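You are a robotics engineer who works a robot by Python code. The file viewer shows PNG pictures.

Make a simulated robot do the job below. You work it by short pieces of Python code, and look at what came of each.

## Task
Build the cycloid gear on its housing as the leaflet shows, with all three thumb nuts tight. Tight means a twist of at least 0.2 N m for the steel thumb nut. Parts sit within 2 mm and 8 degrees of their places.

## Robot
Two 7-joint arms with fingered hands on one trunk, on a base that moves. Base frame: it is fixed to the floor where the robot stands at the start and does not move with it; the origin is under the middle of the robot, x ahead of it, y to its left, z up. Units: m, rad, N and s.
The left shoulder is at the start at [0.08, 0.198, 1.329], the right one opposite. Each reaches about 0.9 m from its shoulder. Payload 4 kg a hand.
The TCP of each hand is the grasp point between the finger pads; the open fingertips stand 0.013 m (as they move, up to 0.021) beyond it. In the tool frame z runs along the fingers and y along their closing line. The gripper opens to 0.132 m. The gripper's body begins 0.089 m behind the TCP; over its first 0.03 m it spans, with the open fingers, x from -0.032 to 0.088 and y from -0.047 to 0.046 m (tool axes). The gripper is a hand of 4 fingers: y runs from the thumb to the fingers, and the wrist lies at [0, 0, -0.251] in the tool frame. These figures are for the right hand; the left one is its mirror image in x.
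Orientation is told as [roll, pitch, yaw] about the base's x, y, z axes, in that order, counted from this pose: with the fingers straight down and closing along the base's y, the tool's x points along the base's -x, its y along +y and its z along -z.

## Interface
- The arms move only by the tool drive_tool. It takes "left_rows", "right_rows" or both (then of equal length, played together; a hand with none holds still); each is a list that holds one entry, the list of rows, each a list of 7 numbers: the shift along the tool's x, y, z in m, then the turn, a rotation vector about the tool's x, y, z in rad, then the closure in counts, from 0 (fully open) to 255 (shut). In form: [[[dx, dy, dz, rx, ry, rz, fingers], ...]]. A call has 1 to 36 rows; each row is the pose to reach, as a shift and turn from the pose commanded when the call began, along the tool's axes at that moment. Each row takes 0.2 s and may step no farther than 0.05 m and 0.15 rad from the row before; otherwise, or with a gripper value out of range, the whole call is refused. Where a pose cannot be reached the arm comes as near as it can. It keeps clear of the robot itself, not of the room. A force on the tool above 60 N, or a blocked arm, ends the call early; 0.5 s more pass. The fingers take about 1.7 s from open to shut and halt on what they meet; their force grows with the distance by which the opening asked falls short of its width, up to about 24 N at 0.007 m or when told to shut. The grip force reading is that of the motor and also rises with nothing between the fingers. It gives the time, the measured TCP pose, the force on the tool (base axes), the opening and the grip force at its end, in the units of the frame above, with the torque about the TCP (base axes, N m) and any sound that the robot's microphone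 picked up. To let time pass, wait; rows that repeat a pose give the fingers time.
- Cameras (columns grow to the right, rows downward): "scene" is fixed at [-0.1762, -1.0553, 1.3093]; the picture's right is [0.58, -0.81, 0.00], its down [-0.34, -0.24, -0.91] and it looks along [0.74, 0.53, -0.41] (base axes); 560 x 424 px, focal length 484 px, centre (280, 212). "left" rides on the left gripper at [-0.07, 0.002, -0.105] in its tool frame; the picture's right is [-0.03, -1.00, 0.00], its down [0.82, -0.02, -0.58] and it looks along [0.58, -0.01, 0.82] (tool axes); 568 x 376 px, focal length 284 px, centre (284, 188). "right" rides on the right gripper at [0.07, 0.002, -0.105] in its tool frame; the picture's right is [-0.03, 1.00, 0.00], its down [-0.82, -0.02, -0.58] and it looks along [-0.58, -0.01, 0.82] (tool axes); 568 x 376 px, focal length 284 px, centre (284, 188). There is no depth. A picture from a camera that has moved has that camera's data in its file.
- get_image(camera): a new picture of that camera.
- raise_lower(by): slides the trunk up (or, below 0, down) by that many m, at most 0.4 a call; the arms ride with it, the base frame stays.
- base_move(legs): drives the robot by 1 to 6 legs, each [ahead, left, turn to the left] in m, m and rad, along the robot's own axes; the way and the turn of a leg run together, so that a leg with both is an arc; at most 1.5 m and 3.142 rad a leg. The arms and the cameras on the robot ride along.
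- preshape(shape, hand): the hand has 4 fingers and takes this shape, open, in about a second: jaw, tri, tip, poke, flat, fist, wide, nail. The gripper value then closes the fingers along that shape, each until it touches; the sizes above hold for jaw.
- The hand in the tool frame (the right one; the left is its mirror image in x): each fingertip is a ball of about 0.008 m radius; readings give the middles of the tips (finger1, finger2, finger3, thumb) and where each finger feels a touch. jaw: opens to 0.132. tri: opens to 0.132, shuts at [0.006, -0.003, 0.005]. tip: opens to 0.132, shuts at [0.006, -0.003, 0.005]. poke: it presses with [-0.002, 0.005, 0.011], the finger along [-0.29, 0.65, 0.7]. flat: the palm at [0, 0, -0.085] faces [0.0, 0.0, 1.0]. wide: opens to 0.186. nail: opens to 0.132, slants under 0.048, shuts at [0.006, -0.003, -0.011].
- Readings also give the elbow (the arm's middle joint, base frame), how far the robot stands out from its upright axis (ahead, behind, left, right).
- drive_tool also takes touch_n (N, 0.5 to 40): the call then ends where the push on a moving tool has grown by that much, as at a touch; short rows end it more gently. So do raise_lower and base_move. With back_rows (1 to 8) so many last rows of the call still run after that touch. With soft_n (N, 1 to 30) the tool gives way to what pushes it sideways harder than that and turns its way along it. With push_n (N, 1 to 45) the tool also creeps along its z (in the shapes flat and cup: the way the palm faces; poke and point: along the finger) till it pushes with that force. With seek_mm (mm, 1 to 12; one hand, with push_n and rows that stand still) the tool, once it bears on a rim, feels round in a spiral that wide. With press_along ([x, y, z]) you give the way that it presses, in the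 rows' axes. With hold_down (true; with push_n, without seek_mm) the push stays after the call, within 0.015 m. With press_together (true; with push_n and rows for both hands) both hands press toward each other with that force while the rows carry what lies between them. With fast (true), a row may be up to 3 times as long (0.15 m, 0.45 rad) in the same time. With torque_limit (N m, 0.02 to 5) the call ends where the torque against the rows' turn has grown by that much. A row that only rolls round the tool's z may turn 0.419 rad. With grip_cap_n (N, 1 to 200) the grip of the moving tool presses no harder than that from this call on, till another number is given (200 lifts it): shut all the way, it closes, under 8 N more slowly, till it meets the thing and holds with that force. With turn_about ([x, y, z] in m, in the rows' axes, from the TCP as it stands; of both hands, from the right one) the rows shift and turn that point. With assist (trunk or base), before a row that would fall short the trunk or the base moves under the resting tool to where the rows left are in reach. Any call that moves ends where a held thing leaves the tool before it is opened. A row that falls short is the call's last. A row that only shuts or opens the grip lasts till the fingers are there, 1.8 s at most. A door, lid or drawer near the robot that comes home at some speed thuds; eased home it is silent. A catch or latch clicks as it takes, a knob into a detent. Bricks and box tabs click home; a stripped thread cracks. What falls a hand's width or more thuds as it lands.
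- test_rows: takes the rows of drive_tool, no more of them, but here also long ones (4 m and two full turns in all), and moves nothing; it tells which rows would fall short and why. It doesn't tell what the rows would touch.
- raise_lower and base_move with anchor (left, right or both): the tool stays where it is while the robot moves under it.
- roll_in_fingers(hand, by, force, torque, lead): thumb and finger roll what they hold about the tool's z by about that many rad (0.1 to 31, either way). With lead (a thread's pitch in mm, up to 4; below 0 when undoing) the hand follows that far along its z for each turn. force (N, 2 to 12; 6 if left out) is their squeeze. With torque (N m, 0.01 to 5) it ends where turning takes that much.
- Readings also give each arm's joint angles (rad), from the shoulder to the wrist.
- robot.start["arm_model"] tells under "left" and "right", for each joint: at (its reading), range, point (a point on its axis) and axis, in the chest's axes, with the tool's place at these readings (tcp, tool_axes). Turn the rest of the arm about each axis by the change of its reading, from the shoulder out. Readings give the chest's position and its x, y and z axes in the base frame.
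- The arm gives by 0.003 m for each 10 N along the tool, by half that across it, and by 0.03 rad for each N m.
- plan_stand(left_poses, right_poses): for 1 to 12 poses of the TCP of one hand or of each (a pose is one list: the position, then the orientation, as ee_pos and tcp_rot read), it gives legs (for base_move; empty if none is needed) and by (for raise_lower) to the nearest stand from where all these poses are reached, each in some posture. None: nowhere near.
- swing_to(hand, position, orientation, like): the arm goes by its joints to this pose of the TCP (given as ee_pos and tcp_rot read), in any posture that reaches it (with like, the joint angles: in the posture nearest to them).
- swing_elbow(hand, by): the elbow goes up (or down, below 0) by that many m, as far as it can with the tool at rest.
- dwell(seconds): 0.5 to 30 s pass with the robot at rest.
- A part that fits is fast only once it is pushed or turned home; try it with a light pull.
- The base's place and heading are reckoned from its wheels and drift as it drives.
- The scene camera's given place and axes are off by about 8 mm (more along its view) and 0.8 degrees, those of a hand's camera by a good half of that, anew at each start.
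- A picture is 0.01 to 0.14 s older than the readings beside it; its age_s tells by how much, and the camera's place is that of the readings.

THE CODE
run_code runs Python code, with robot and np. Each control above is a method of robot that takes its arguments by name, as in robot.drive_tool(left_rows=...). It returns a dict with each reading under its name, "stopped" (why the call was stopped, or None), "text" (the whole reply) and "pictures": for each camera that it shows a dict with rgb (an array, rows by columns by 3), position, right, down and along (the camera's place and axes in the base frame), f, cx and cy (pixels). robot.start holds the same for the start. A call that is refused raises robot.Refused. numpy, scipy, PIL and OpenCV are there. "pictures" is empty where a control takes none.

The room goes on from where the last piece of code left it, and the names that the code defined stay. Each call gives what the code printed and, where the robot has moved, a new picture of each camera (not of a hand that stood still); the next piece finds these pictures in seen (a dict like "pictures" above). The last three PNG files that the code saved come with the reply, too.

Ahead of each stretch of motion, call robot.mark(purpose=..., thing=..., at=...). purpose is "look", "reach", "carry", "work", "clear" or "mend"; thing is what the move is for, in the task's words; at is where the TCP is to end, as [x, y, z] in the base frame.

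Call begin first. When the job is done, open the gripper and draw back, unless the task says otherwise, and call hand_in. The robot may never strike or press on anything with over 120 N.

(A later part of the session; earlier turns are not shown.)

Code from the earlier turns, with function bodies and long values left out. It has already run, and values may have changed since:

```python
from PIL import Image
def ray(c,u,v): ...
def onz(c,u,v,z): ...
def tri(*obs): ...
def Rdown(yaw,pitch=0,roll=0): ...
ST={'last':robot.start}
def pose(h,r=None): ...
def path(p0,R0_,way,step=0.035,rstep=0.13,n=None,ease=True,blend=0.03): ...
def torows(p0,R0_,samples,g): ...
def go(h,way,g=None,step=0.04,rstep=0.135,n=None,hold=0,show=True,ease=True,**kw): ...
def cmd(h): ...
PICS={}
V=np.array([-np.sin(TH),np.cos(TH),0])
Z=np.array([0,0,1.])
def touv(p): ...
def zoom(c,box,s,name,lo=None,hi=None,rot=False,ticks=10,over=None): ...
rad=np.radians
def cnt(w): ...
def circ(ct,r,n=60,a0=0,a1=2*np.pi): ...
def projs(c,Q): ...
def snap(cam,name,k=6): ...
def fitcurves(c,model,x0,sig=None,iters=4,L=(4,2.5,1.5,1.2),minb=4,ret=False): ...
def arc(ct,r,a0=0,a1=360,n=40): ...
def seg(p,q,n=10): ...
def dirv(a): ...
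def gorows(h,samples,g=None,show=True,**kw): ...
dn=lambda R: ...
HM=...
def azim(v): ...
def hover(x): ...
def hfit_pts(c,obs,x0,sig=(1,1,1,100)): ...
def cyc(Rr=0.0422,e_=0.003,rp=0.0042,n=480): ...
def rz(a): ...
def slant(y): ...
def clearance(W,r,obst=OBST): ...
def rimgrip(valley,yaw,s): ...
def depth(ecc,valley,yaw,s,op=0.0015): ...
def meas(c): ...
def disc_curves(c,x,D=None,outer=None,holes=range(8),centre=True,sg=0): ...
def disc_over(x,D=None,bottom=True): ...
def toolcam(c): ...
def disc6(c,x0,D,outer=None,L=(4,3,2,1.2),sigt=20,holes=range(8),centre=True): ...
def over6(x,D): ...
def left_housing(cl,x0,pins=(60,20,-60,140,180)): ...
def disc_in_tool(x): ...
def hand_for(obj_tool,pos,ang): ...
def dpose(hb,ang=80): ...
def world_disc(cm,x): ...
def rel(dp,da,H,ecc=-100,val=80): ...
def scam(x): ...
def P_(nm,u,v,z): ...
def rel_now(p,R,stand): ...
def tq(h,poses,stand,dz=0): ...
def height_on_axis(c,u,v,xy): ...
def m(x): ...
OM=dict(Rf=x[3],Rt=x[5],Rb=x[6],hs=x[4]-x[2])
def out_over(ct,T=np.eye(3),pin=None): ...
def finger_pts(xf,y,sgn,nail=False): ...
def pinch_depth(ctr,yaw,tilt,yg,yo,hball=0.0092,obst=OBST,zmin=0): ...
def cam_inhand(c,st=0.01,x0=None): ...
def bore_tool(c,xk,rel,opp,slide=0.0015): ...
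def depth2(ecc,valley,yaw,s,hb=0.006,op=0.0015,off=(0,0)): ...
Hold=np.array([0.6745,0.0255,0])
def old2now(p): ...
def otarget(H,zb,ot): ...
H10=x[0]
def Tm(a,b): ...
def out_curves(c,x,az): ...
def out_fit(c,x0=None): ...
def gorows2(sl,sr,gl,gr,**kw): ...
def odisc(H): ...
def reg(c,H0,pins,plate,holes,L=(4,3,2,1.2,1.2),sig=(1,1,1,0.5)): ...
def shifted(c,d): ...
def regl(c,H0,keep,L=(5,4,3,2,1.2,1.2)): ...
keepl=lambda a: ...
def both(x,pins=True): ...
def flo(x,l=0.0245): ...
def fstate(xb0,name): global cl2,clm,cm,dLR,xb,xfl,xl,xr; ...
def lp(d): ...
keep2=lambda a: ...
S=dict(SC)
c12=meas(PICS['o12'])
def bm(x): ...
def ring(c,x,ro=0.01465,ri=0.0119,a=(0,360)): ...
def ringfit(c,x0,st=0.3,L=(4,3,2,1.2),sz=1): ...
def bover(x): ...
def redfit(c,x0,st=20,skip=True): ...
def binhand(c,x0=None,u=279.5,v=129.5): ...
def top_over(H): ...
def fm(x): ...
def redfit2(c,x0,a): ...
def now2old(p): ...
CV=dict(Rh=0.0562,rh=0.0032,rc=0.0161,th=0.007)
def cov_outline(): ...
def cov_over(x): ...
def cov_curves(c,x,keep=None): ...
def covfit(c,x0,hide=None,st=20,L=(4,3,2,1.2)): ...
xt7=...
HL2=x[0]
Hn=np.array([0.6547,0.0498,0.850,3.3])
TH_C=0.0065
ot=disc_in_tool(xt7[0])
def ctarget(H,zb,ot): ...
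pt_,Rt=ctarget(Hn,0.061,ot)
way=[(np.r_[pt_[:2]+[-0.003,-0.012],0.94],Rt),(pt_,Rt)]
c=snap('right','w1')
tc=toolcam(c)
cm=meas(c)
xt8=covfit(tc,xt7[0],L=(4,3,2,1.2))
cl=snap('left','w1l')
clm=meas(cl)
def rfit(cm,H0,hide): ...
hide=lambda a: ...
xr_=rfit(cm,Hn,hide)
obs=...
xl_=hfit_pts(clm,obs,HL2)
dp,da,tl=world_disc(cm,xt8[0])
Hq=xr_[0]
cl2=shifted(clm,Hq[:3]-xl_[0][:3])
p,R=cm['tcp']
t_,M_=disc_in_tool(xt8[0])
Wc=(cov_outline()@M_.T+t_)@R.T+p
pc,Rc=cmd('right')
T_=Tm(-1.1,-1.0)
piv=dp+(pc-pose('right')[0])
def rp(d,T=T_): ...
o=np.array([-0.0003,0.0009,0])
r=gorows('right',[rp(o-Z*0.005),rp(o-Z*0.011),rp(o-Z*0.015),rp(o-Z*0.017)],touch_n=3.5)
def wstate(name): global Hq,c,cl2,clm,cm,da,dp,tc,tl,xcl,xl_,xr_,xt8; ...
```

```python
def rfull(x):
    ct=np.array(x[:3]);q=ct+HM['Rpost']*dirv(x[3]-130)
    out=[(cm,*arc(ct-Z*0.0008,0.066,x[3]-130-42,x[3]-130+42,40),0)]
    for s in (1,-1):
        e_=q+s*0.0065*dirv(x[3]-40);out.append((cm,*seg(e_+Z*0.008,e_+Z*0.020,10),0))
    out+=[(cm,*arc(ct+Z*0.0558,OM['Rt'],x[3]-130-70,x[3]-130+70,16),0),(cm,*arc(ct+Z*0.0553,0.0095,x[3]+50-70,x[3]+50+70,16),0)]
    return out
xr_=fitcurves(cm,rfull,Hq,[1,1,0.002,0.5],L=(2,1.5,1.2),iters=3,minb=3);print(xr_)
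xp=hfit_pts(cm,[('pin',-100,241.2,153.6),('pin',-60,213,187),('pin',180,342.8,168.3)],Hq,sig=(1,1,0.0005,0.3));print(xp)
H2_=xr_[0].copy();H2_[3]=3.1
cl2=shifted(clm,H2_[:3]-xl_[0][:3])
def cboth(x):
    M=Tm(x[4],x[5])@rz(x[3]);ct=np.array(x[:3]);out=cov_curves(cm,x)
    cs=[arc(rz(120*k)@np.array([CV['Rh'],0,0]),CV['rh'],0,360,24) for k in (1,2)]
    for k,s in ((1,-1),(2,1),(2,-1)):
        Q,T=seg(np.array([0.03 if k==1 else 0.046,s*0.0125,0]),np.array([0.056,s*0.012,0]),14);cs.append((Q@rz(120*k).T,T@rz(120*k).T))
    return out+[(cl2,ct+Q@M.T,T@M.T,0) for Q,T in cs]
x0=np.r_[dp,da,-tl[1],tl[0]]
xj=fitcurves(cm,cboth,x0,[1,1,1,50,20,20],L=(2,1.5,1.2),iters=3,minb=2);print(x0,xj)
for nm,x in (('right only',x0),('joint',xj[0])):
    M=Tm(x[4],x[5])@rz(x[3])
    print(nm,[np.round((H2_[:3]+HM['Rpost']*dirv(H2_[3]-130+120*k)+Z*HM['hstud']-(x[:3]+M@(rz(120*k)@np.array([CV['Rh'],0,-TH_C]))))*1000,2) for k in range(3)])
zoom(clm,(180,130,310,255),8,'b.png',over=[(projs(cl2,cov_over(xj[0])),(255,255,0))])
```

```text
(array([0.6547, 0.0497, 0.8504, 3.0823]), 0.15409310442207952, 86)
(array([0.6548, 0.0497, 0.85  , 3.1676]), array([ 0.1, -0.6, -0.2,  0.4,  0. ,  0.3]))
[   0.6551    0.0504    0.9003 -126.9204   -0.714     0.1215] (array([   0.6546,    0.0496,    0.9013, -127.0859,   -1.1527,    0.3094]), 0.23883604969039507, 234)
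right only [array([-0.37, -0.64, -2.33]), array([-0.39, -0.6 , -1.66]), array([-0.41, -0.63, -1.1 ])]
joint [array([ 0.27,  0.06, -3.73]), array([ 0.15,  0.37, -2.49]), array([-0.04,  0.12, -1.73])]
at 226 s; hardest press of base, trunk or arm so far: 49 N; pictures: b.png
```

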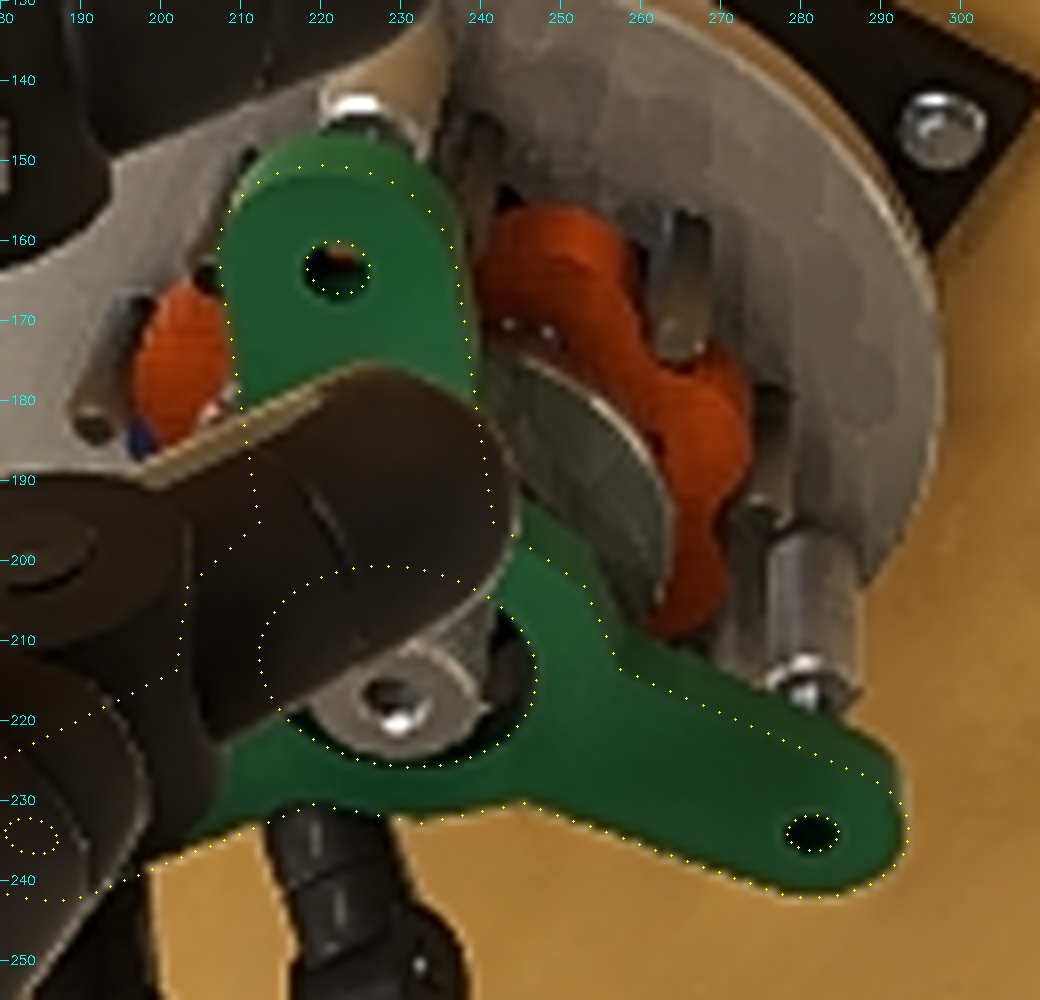

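```python
pc,Rc=cmd('right');T_=Tm(0.5,-0.1)
piv=xj[0][:3]+(pc-pose('right')[0])
o=np.array([0,-0.0001,0])
zs=[0.001,0.002,0.003,0.004,0.005,0.006,0.0075,0.009,0.0105,0.012,0.013,0.014]
r=gorows('right',[rp(o-Z*z,T_) for z in zs],touch_n=3.5)
wstate('w3')
```

```text
t 229.3 stopped stopped in row 12 (right hand): the force on the tool changed by as much as was asked; the commanded pose now lies on the row's line, as far along as the tool got base [0.2165, -0.0256, -0.126]
  left [0.6556 0.1781 0.9919] [0.001 0.065 1.958] F [-1.0, -0.2, 0.5] T [0.0, 0.03, -0.01] w 0.0389 g 0.1
  right [0.6276 0.0139 0.8887] [-0.017 -0.024  0.94 ] F [0.0, 0.6, 0.3] T [0.0, -0.06, -0.02] w 0.0184 g 6.8
  > hardest press of base, trunk or arm so far: 49 N
  > stopped in row 12 (right hand): the force on the tool changed by as much as was asked; the commanded pose now lies on the row's line, as far along as the tool got
(array([  0.0461,  -0.0008,  -0.0034, 179.7131,   1.0113,   3.9912]), 0.29070967060678143, 134)
by readings: to go [ -0.7262  -1.0317 -36.3562] turn -0.4050748280777583 tilt [1.5736 2.0888]
at 229 s; hardest press of base, trunk or arm so far: 49 N; pictures: scene, right, b.png, a.png
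```

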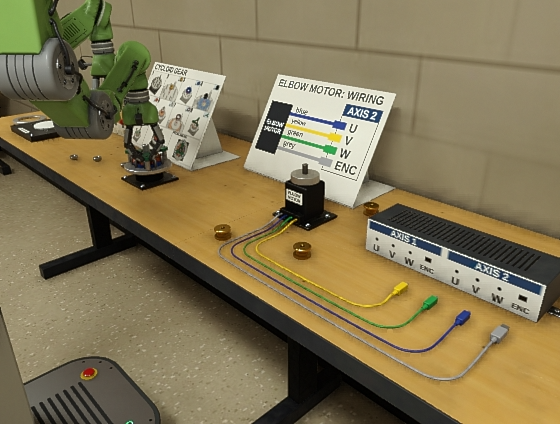

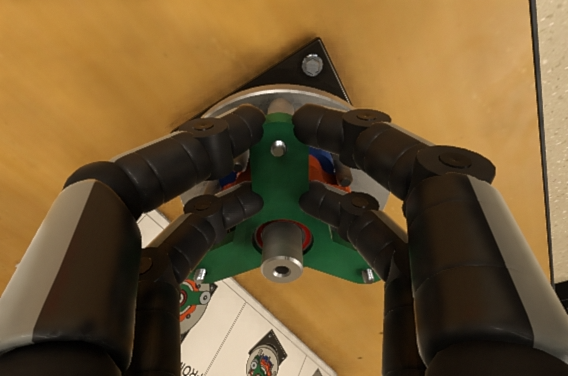

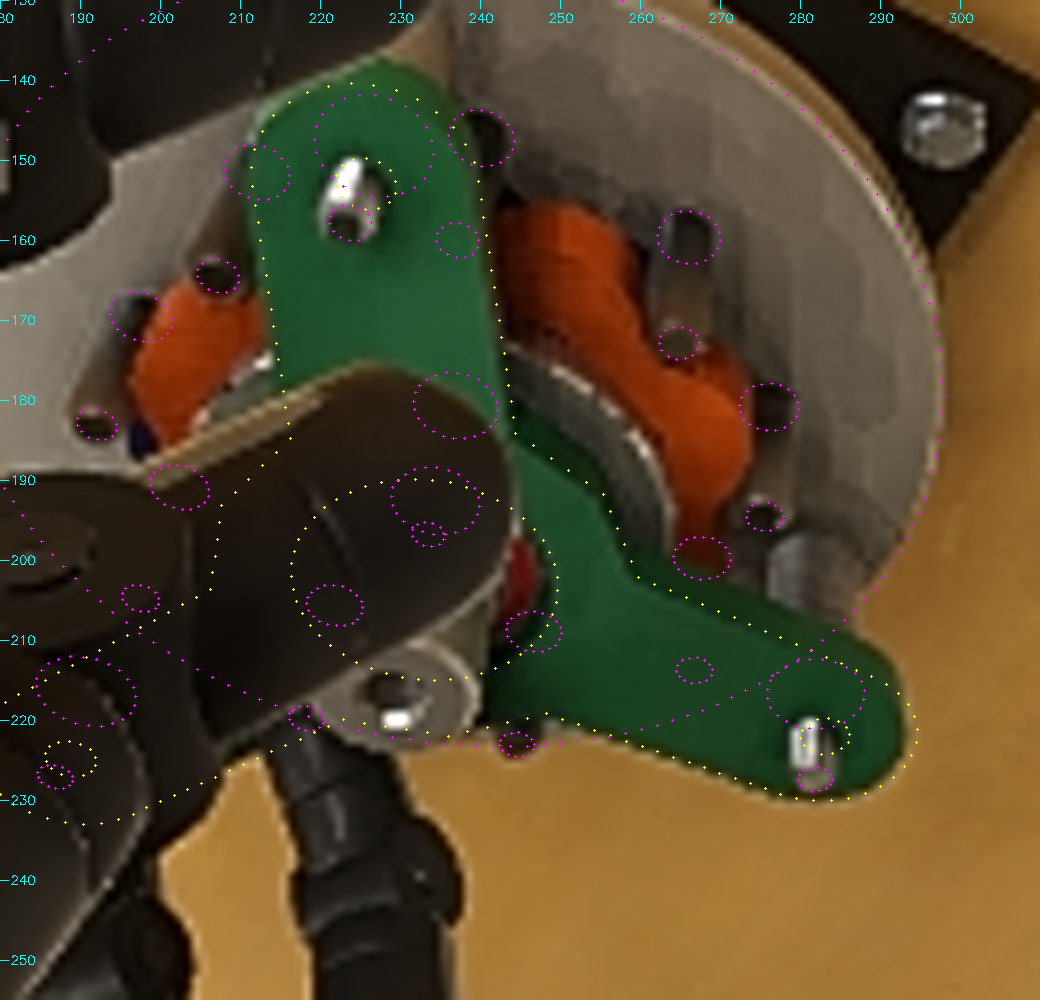

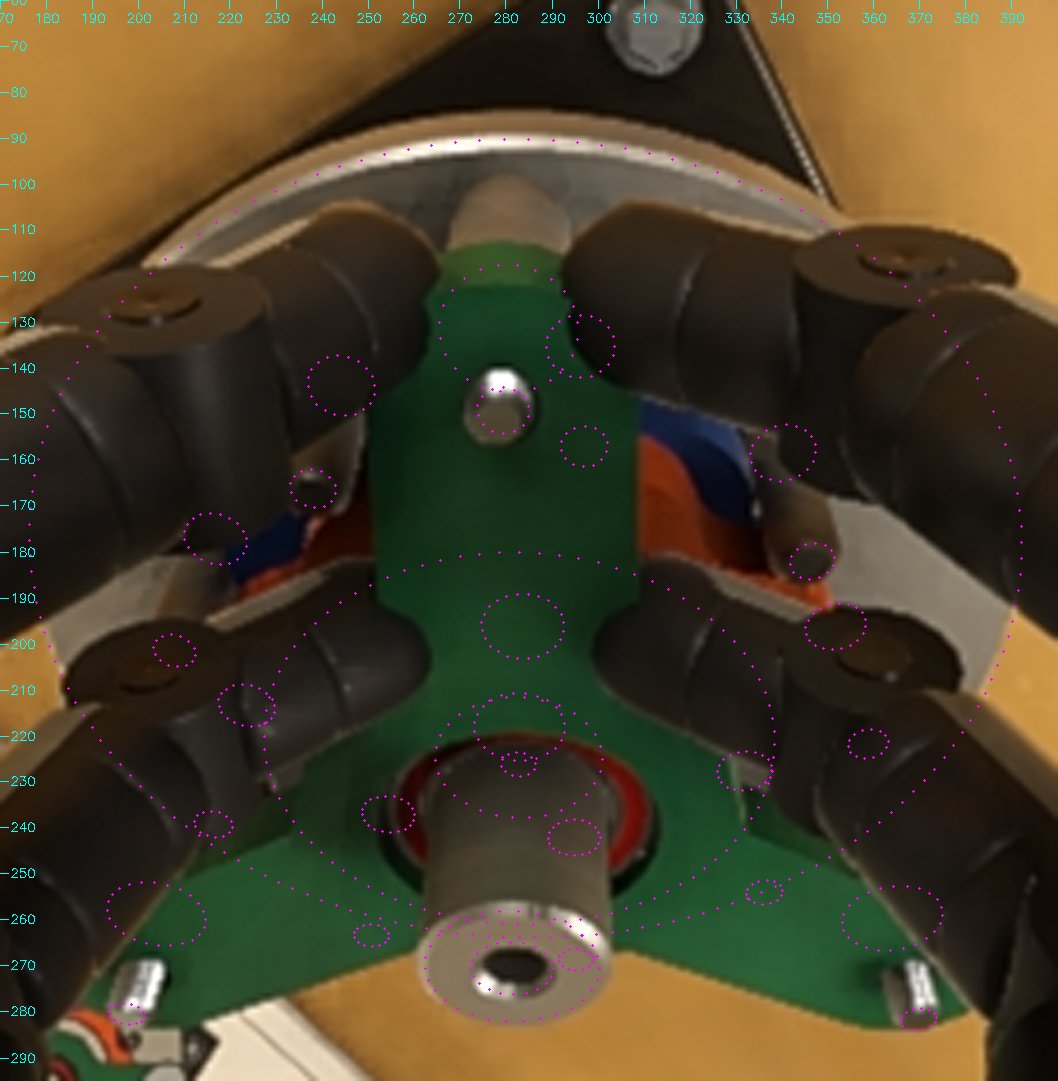

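```python
pc,Rc=cmd('right')
robot.mark(purpose='clear',thing='green cover',at=list(pc+Z*0.045))
g=cnt(0.04)
r=gorows('right',[(pc,Rc),(pc+Z*0.002,Rc),(pc+Z*0.012,Rc),(pc+Z*0.028,Rc),(pc+Z*0.04-0.008*dirv(53),Rc)],g=g)
c=snap('right','w4');cm=meas(c);clm=meas(snap('left','w4l'))
x0=np.r_[H2_[:3]+Z*0.033,H2_[3]-130,0,0]
zoom(cm,(170,60,400,260),4.8,'a.png',over=[(projs(cm,cov_over(x0)),(255,255,0)),(projs(cm,hover(H2_)),(255,0,255))])
zoom(clm,(180,130,310,255),8,'b.png',over=[(projs(cl2,cov_over(x0)),(255,255,0))])
```

```text
t 231.9 stopped None base [0.2165, -0.0257, -0.126]
  left [0.6555 0.1779 0.992 ] [0.001 0.065 1.958] F [-0.2, 0.4, -0.1] T [0.0, -0.03, 0.0] w 0.0389 g 0.0
  right [0.6233 0.0059 0.9267] [-0.017 -0.024  0.94 ] F [-0.7, -0.5, -0.8] T [-0.02, 0.0, -0.02] w 0.0406 g 0.0
  > hardest press of base, trunk or arm so far: 49 N
at 232 s; hardest press of base, trunk or arm so far: 49 N; pictures: scene, right, a.png, b.png
```

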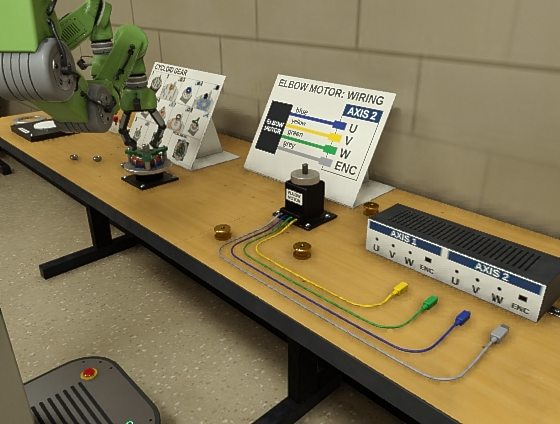

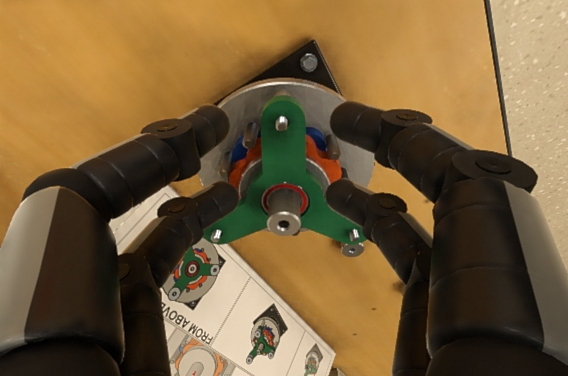

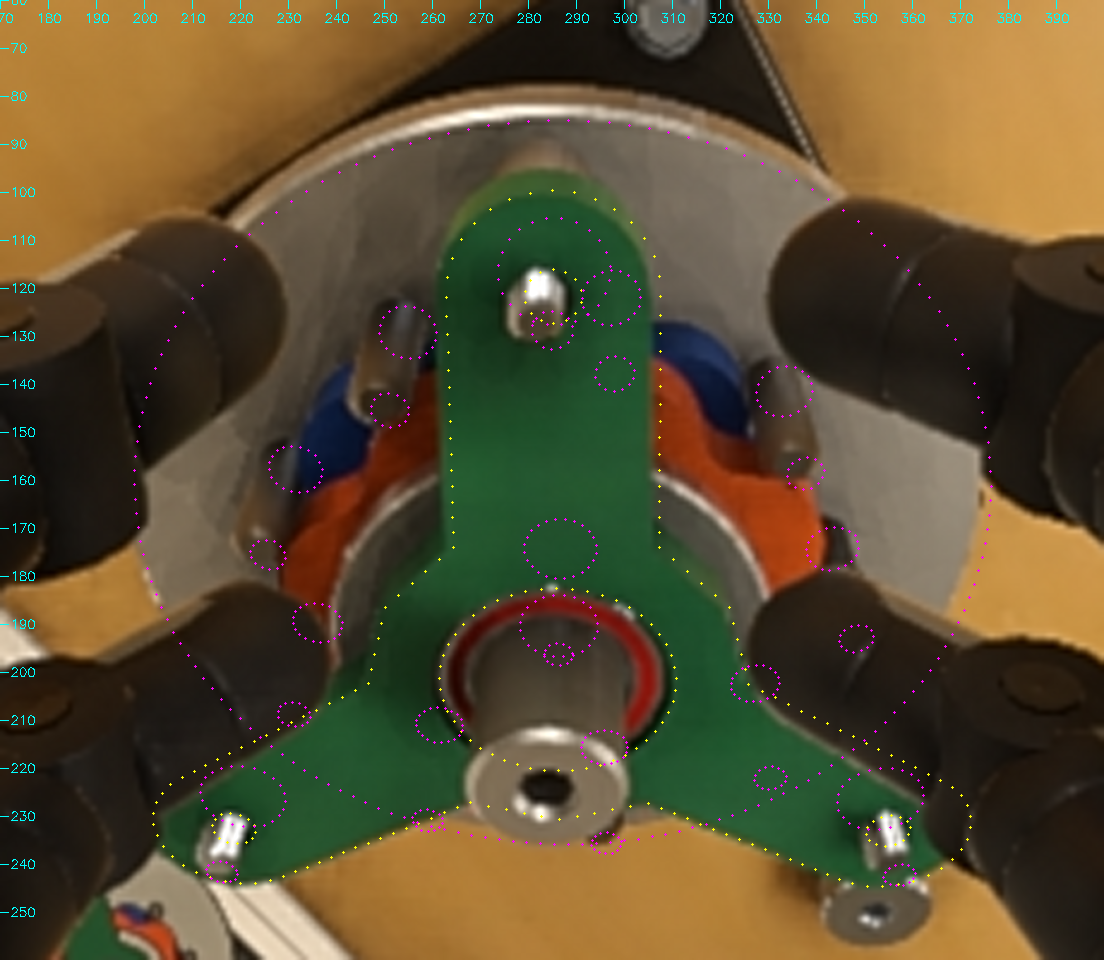

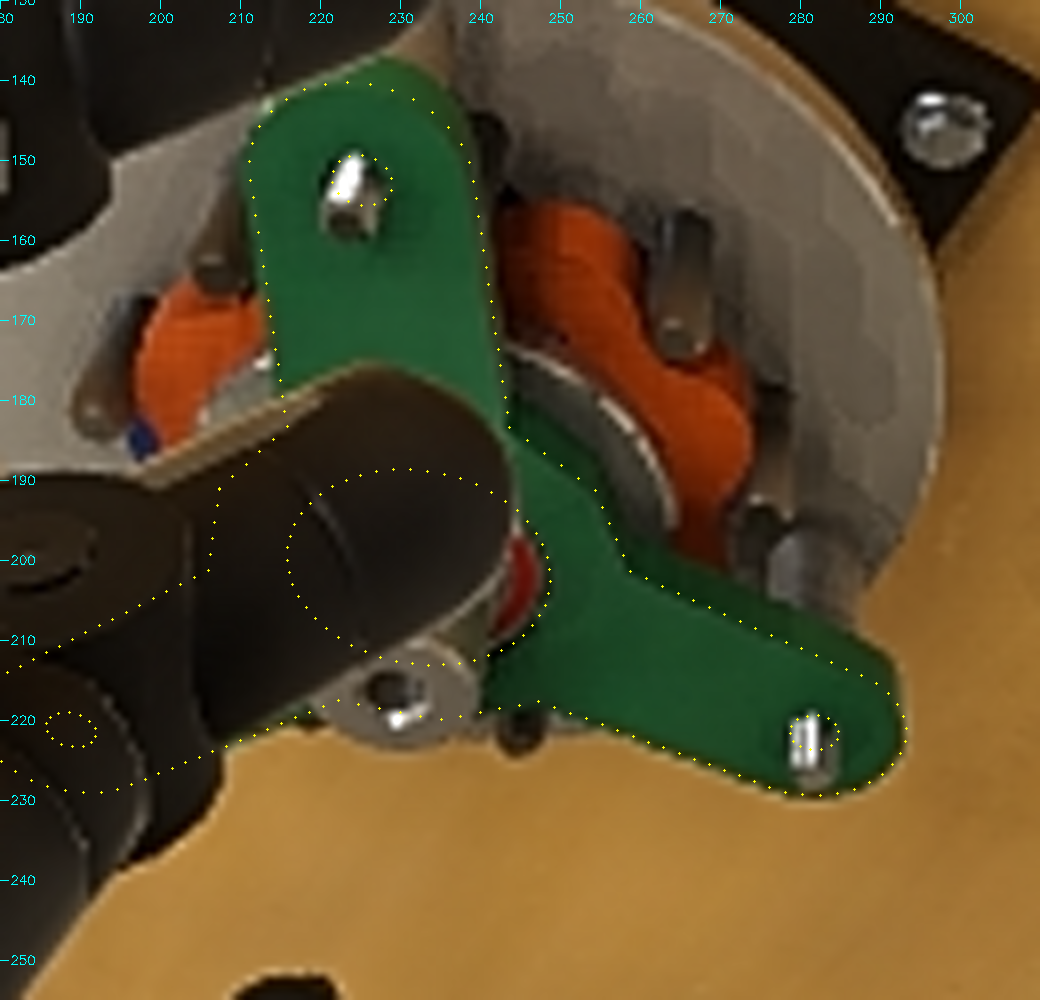

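```python
obs=[('stud',-130,282.6,127.6),('stud',110,354.3,240.8),('stud',-10,215,240.5),('pin',-100,250,144.7),('pin',-60,224.8,175.3),('pin',180,335.5,156.5)]
xp=hfit_pts(cm,obs,H2_);print(xp);H4=xp[0]
def cov_top(c,x):
    M=Tm(x[4],x[5])@rz(x[3]);ct=np.array(x[:3]);out=[]
    cs=[arc(np.zeros(3),CV['rc'],-100,100,30),arc(np.array([0.0562,0,0]),0.012,-60,60,16)]+[seg(np.array([0.025,s*0.0129,0]),np.array([0.056,s*0.012,0]),14) for s in (1,-1)]
    for k,s in ((1,1),(2,-1)):
        Q,T=seg(np.array([0.025,s*0.0129,0]),np.array([0.056,s*0.012,0]),14);cs.append((Q@rz(120*k).T,T@rz(120*k).T))
    return [(c,ct+Q@M.T,T@M.T,0) for Q,T in cs]
xv=fitcurves(cm,lambda y:cov_top(cm,np.r_[H4[:2],y[0],H4[3]-130,y[1],y[2]]),[H4[2]+0.033,0,0],[1,20,20],L=(2.5,2,1.2),minb=2);print(xv,(xv[0][0]-H4[2])*1000)
zoom(cm,(190,85,390,260),5.5,'a.png',over=[(projs(cm,cov_over(np.r_[H4[:2],xv[0][0],H4[3]-130,xv[0][1:]])),(255,255,0)),(projs(cm,hover(H4)),(255,0,255))])
n1=onz(clm,313.5,38,0.811)
zoom(clm,(285,10,345,70),14,'b.png')
f4=meas(PICS['f4r']);zoom(f4,(292,236,345,272),20,'c.png')
```

```text
(array([0.6558, 0.0492, 0.8486, 3.2106]), array([-0. ,  0.3,  0.8, -0.2,  0.2, -0.4, -0.5, -0.1, -0.3, -0.8, -0.2,  1. ]))
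(array([ 0.8837, -0.8657, -0.558 ]), 0.2934092209253335, 102) 35.076375106561144
at 232 s; hardest press of base, trunk or arm so far: 49 N; pictures: a.png, b.png, c.png
```

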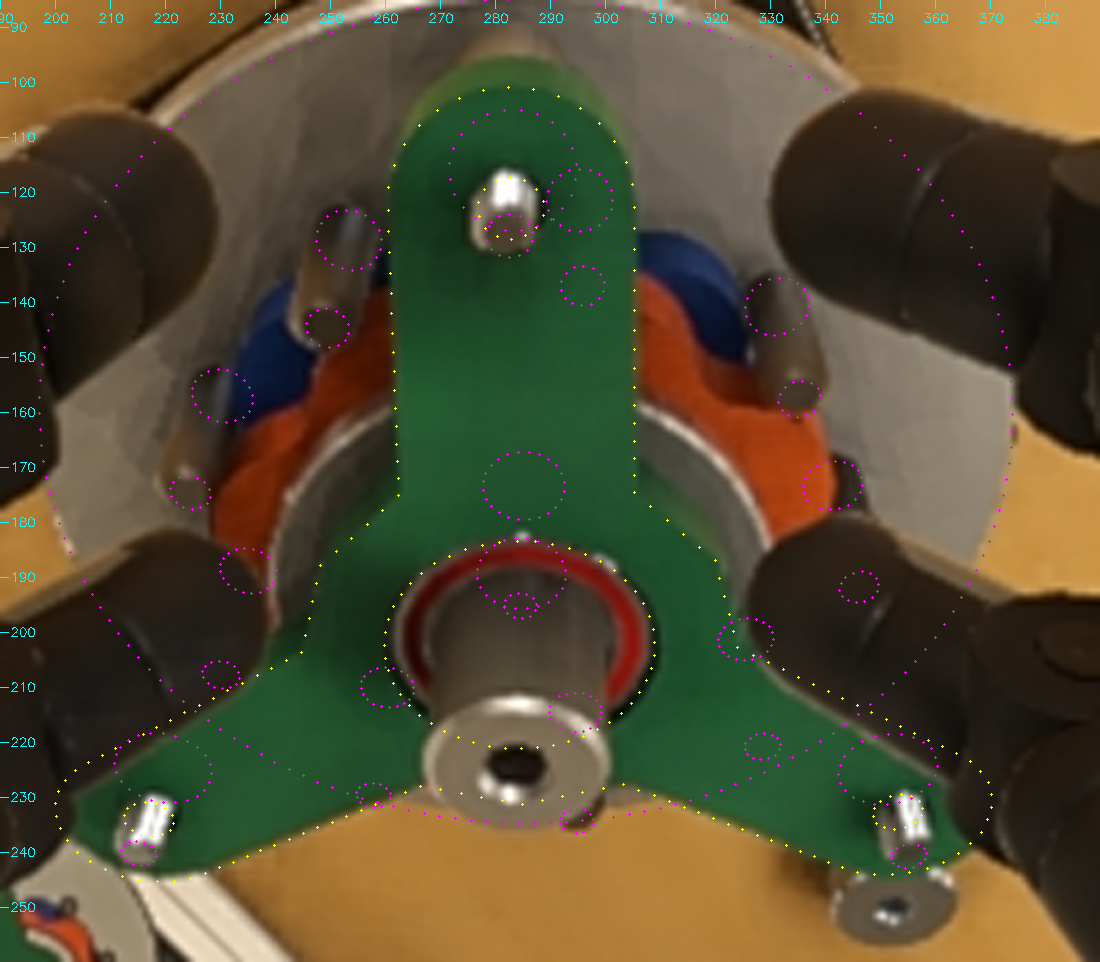

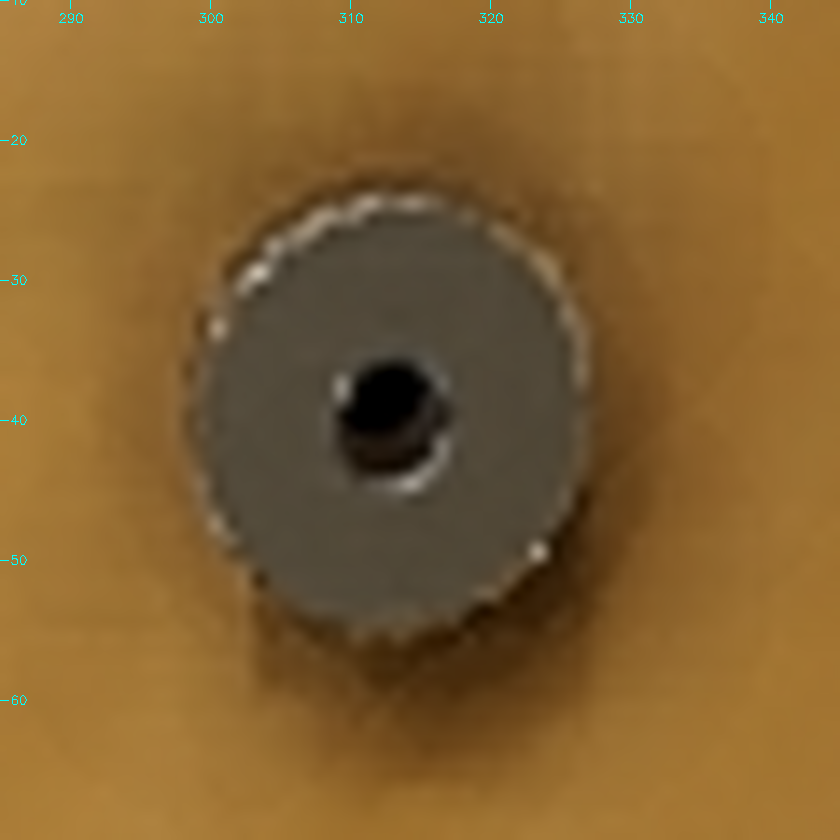

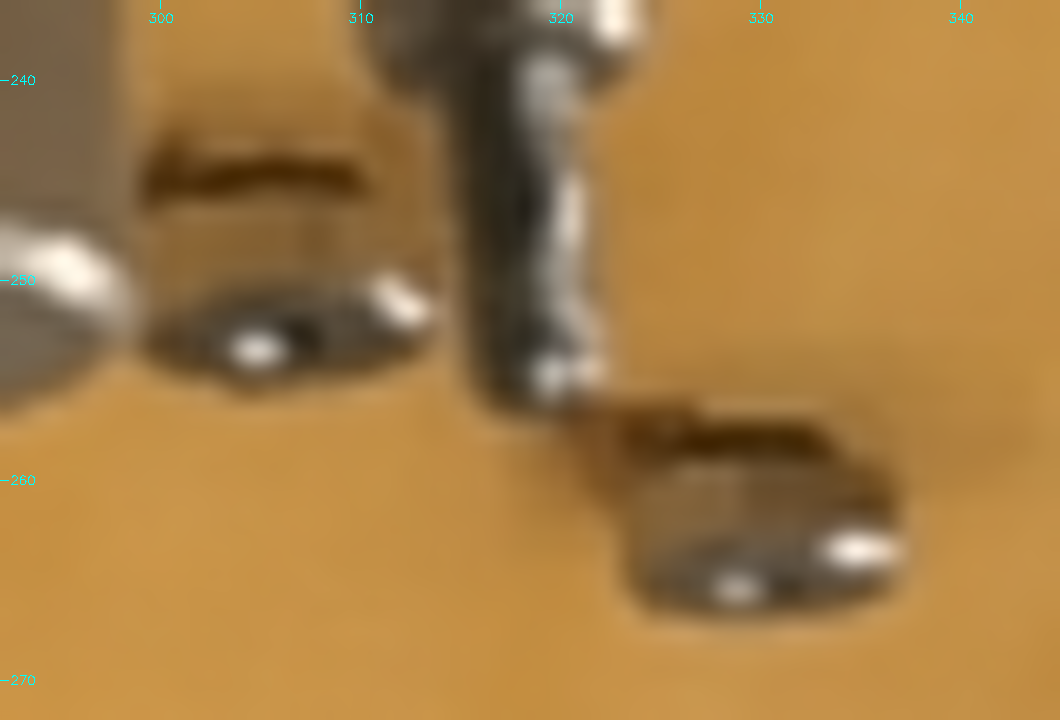

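```python
Hn=np.array([0.6551,0.0498,0.8497,3.15])
def prev2now(p): return np.r_[Hn[:2],0]+rz(3.15-1.70)@(np.array(p)-np.r_[H10[:2],0])
NUT=[prev2now(onz(c12,u,v,0.811)) for u,v in ((281.2,236.3),(309,302),(340.4,329))];print(NUT)
print(tri((clm,312.8,40.5),(cm,352.3,250.3)))
STUD={a:Hn[:3]+HM['Rpost']*dirv(a+Hn[3])+Z*HM['hstud'] for a in (110,-10,-130)};print(STUD)
# leaflet plane from the scene camera and the left camera
S['rgb']=PICS['s10']['rgb'];zoom(S,(140,50,260,180),7,'a.png')
Image.fromarray(clm['rgb']).resize((1136,752),Image.BICUBIC).save('b.png')
print(ST['last']['left_joint angles'])
print(robot.start['arm_model']['left'])
```

```text
[array([0.6751, 0.1996, 0.811 ]), array([0.656 , 0.3215, 0.811 ]), array([0.6172, 0.3939, 0.811 ])]
(array([0.6749, 0.1983, 0.8097]), [0.000227911726053633, 0.00022791172605391756])
{110: array([0.633 , 0.1015, 0.8914]), -10: array([0.7109, 0.0431, 0.8914]), -130: array([0.6214, 0.0048, 0.8914])}
[0.23, -0.719, 1.56, 1.196, 2.053, 2.712, -0.843]
{'at': [-0.00157, 0.35884, 1.27147, 0.31433, 2.13332, 2.53073, -2.57733], 'range': [[-1.8675, 1.8675], [-1.15192, 2.16421], [-0.45379, 1.65806], [0.03491, 2.56563], [-2.86234, 2.86234], [-2.86234, 2.86234], [-3.00197, 3.00197]], 'point': [[0.0769, 0.1976, 0.1003], [0.0771, 0.1976, 0.0003], [0.1364, 0.1975, -0.1568], [0.3018, 0.1972, -0.1105], [0.4058, 0.1971, -0.1082], [0.5988, 0.1968, -0.032], [0.5991, 0.1967, -0.102]], 'axis': [[-0.0022, 0.0001, 1.0], [-0.0017, -1.0, 0.0001], [-0.0017, -1.0, 0.0001], [-0.0017, -1.0, 0.0001], [-0.9301, 0.0015, -0.3672], [-0.7334, 0.4631, 0.4976], [-0.0034, 0.0002, 1.0]], 'slides': [False, False, False, False, False, False, False], 'tcp': [0.5997, 0.1967, -0.2833], 'tool_axes': [[-1.0, -0.0001, -0.0034], [-0.0001, 1.0, -0.0002], [0.0034, -0.0002, -1.0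]]}
at 232 s; hardest press of base, trunk or arm so far: 49 N; pictures: a.png, b.png
```

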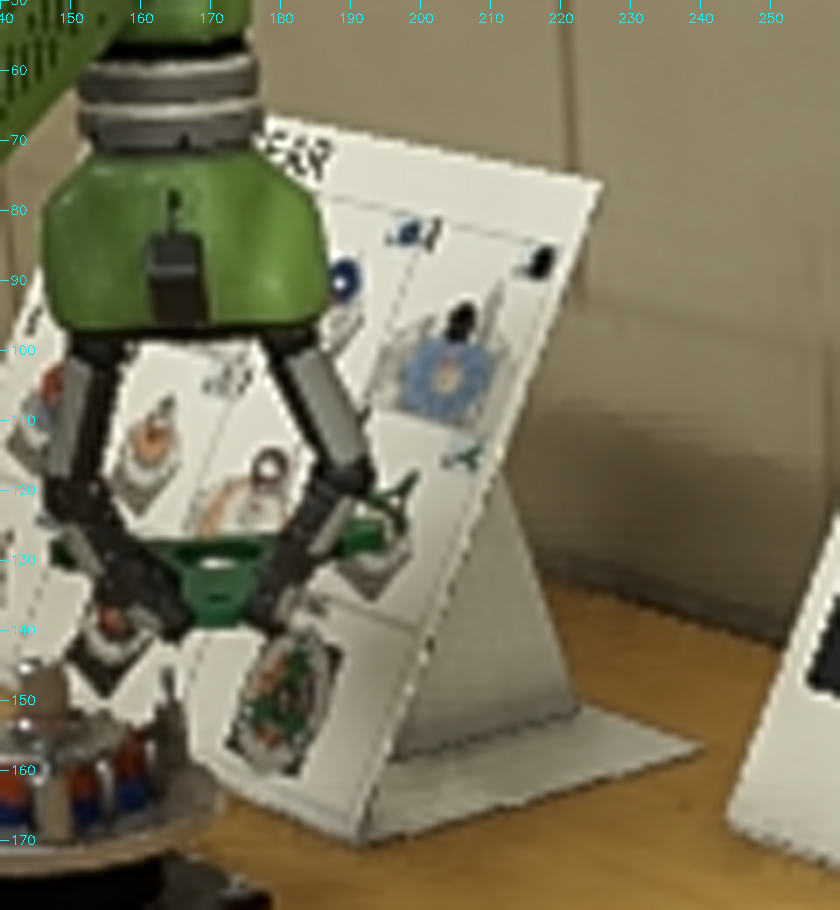

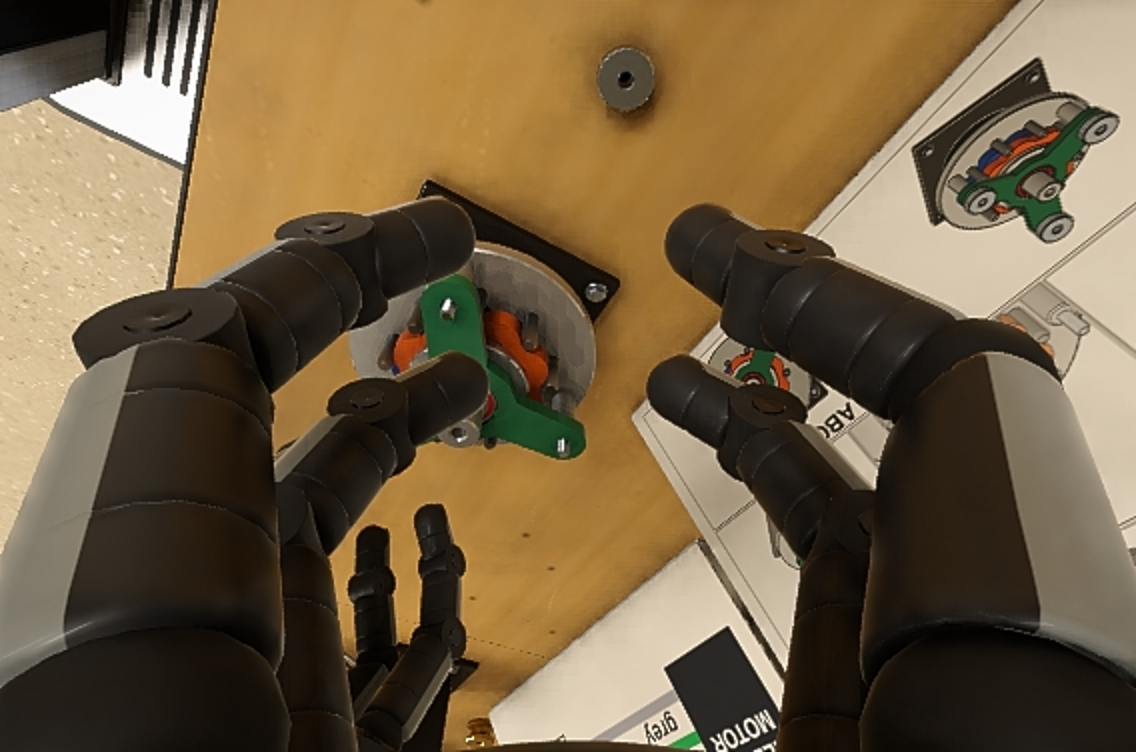

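```python
b_=onz(S,191.5,170.5,0.80);o_,d_=ray(S,226,76);t_=((b_-o_)@V)/(d_@V);tp=o_+t_*d_
print(touv(b_),touv(tp),'stud -10 (old frame)',touv(np.r_[Hold[:2],0.89]+0.0562*dirv(-10)))
pr=np.r_[(Hn[:3]+0.20*dirv(-97))[:2],0.90];Rr=Rdown(rad(83),rad(-25))
wr=[(np.r_[(Hn[:3]+0.12*dirv(-105))[:2],0.925],Rdown(rad(70),rad(-14))),(pr,Rr)]
n1=np.array([0.675,0.199,0.810])
Rn=Rdown(rad(185))
wl=[(np.r_[n1[:2]+[-0.003,0],0.89],Rdown(rad(172))),(np.r_[n1[:2],0.84],Rn)]
smr=path(*cmd('right'),wr,0.03,0.12);sml=path(*cmd('left'),wl,0.03,0.135);N=max(len(smr),len(sml));smr+=[smr[-1]]*(N-len(smr));sml+=[sml[-1]]*(N-len(sml))
print(N,robot.test_rows(left_rows=[torows(*cmd('left'),sml,cnt(0.028))],right_rows=[torows(*cmd('right'),smr,cnt(0.08))])['text'].split('\n')[0])
for a in STUD:
    p=STUD[a]+Z*0.008
    ext=[(np.r_[n1[:2],0.812],Rn),(np.r_[n1[:2],0.90],Rn),(p+Z*0.04,Rdown(rad(265)))]+[(p,Rdown(rad(y))) for y in (265,180,90,0,-50)]
    L=[wl[0],wl[1]]+ext;Rw=[wr[0],wr[1]]+[wr[1]]*len(ext)
    print(a,robot.test_rows(left_rows=[torows(*cmd('left'),L,0)],right_rows=[torows(*cmd('right'),Rw,0)])['text'].split('\n')[0])
```

```text
[0.7883 0.1138 0.8   ] [0.9381 0.1138 1.0618] stud -10 (old frame) [0.716  0.1426 0.89  ]
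11 every row is in reach
110 every row is in reach
-10 every row is in reach
-130 every row is in reach
at 232 s; hardest press of base, trunk or arm so far: 49 N; pictures: scene
```

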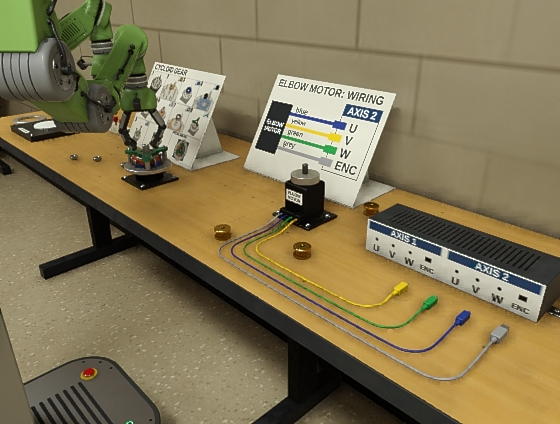

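```python
robot.mark(purpose='reach',thing='steel thumb nut',at=[n1[0],n1[1],0.8135])
r=gorows2(sml,smr,cnt(0.028),cnt(0.08))
print([l for l in r['text'].split('\n') if 'lean' in l or 'joint' in l])
cl=snap('left','n1');clm=meas(cl);c=snap('right','n1r');cm=meas(c)
zoom(clm,(235,85,335,175),10,'a.png',over=[(projs(clm,circ(n1,0.0125,50)),(0,255,0))])
zoom(cm,(210,170,360,290),7,'b.png',over=[(projs(cm,hover(Hn)),(255,0,255))])
```

```text
t 235.1 stopped None base [0.2165, -0.0257, -0.126]
  left [0.6743 0.2007 0.8393] [ 0.007  0.    -3.054] F [0.6, -0.7, -0.5] T [0.02, 0.0, 0.0] w 0.0276 g 0.1
  right [ 0.6295 -0.1479  0.8974] [ 0.    -0.44   1.452] F [-0.3, -0.7, -1.1] T [0.01, 0.03, 0.03] w 0.078 g 0.0
['left_joint angles: [0.248, -0.339, 0.778, 1.368, 2.325, 2.272, 0.716]', 'right_joint angles: [-0.063, -0.382, 0.838, 1.454, 2.726, 2.349, -0.679]', "left joints allow a turn about the tool's z of: [3.84, -2.443]", "right joints allow a turn about the tool's z of: [3.665, -2.269]"]
at 235 s; hardest press of base, trunk or arm so far: 49 N; pictures: scene, right, left, a.png, b.png
```

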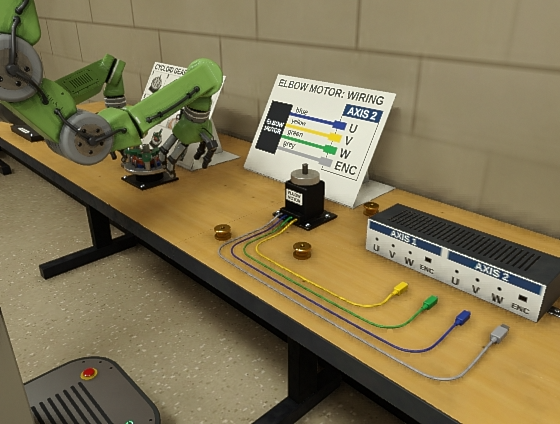

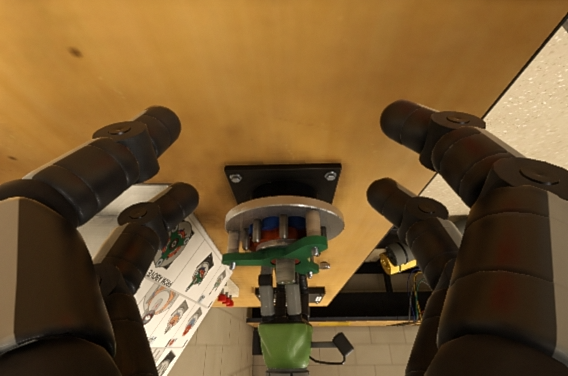

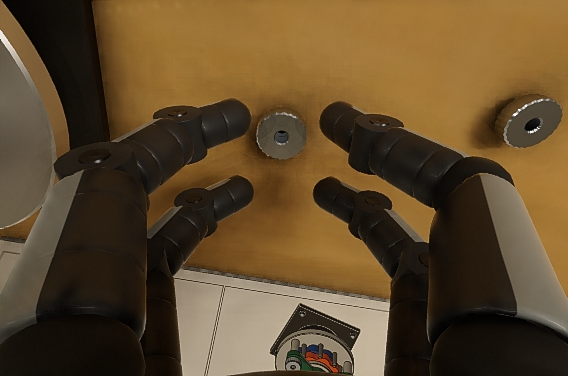

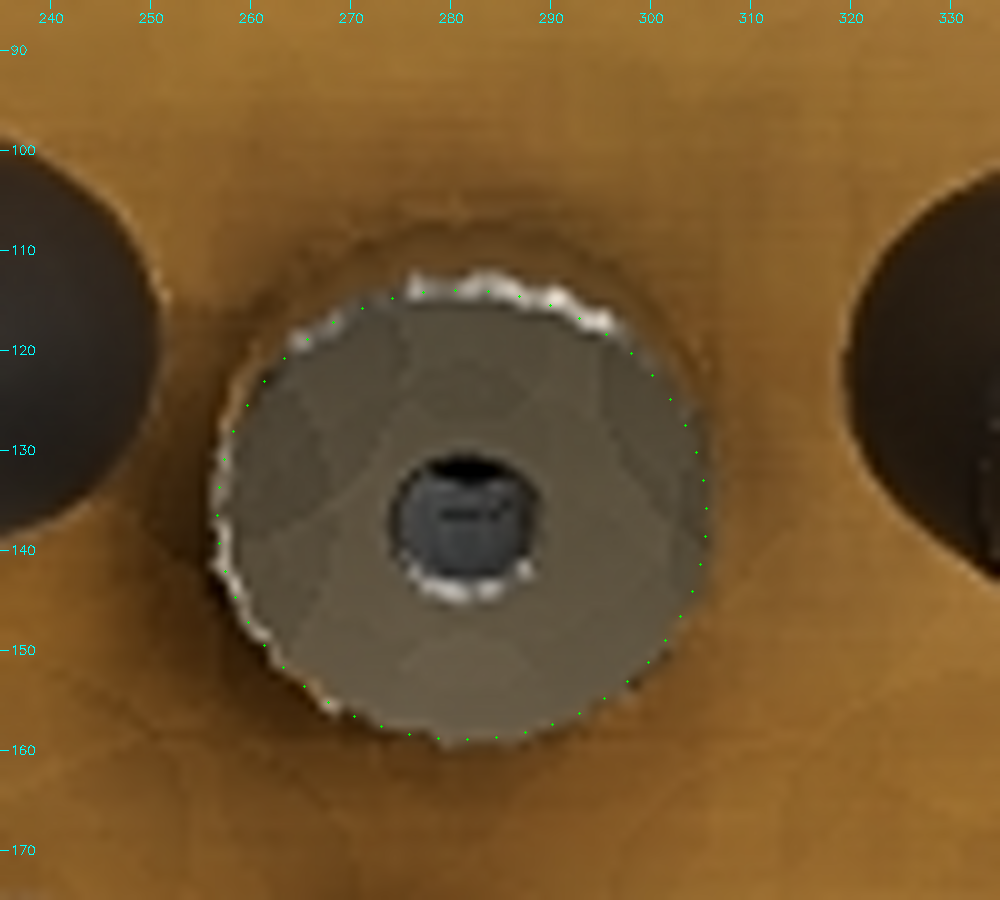

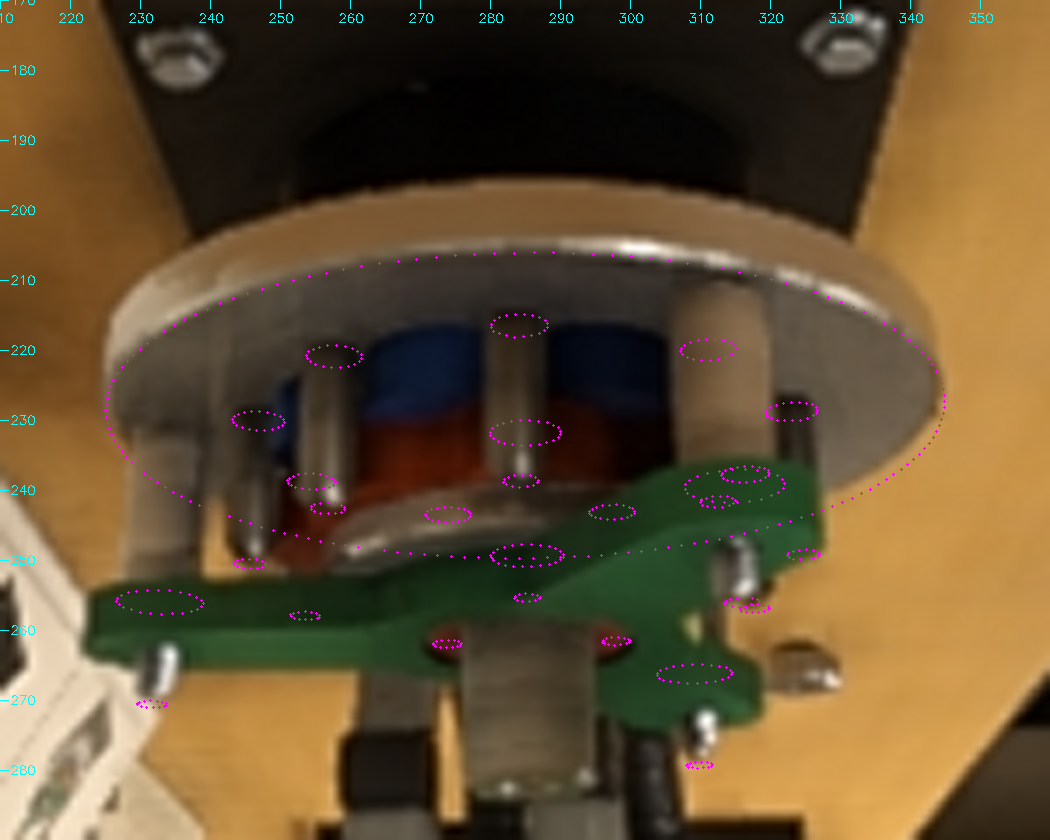

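```python
def nutfit(c,x0,R=0.0127,hole=True,st=0.2,sz=1,arcs=None,L=(3,2,1.2)):
    az=azim(c['position']-np.array(x0[:3]))
    def m(x):
        T=Tm(x[3],x[4]);cs=[arc(-Z*0.0005,R,az+a0,az+a1,int((a1-a0)/6)) for a0,a1 in (arcs or [(80,280)])]+[arc(np.zeros(3),0.0039,az-90,az+90,14)]
        return [(c,np.array(x[:3])+Q@T.T,Tn@T.T,0) for Q,Tn in cs]
    return fitcurves(c,m,x0,[1,1,sz,st,st],L=L,iters=len(L),minb=2)
xn=nutfit(clm,np.r_[n1,0,0],sz=0.001);print(xn)
pc,Rc=cmd('left');pm=pose('left')[0];dz=pc[2]-pm[2];d=(xn[0][:2]-pm[:2])*0.7
zs=[0.832,0.824,0.820]+[0.8175-0.001*k for k in range(10)]
r=gorows('left',[(np.r_[pc[:2]+d,z+dz],Rc) for z in zs],touch_n=3)
cl=snap('left','n2');clm=meas(cl)
xn=nutfit(clm,xn[0],sz=0.002,L=(5,3,2,1.2));print(xn,(xn[0][:3]-pose('left')[0])*1000)
zoom(clm,(235,115,335,205),10,'a.png',over=[(projs(clm,circ(xn[0][:3],0.0127,50)),(0,255,0))])
```

```text
(array([ 0.6744,  0.199 ,  0.8115, -0.0003, -0.0031]), 0.20023798853532387, 47)
t 237.8 stopped stopped in row 10 (left hand): the force on the tool changed by as much as was asked; the commanded pose now lies on the row's line, as far along as the tool got base [0.2165, -0.0257, -0.126]
  left [0.6738 0.1984 0.8142] [ 0.007  0.    -3.054] F [-0.1, -0.1, 1.3] T [-0.01, 0.02, 0.01] w 0.0275 g 0.2
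  right [ 0.6295 -0.148   0.8975] [ 0.    -0.442  1.452] F [0.8, -0.2, 0.1] T [0.03, 0.03, -0.01] w 0.078 g 0.1
  > hardest press of base, trunk or arm so far: 49 N
  > stopped in row 10 (left hand): the force on the tool changed by as much as was asked; the commanded pose now lies on the row's line, as far along as the tool got
(array([ 0.6733,  0.1986,  0.8125, -0.0004, -0.0139]), 0.2886937262136429, 47) [-0.5165  0.2305 -1.7158]
at 238 s; hardest press of base, trunk or arm so far: 49 N; pictures: scene, left, a.png
```

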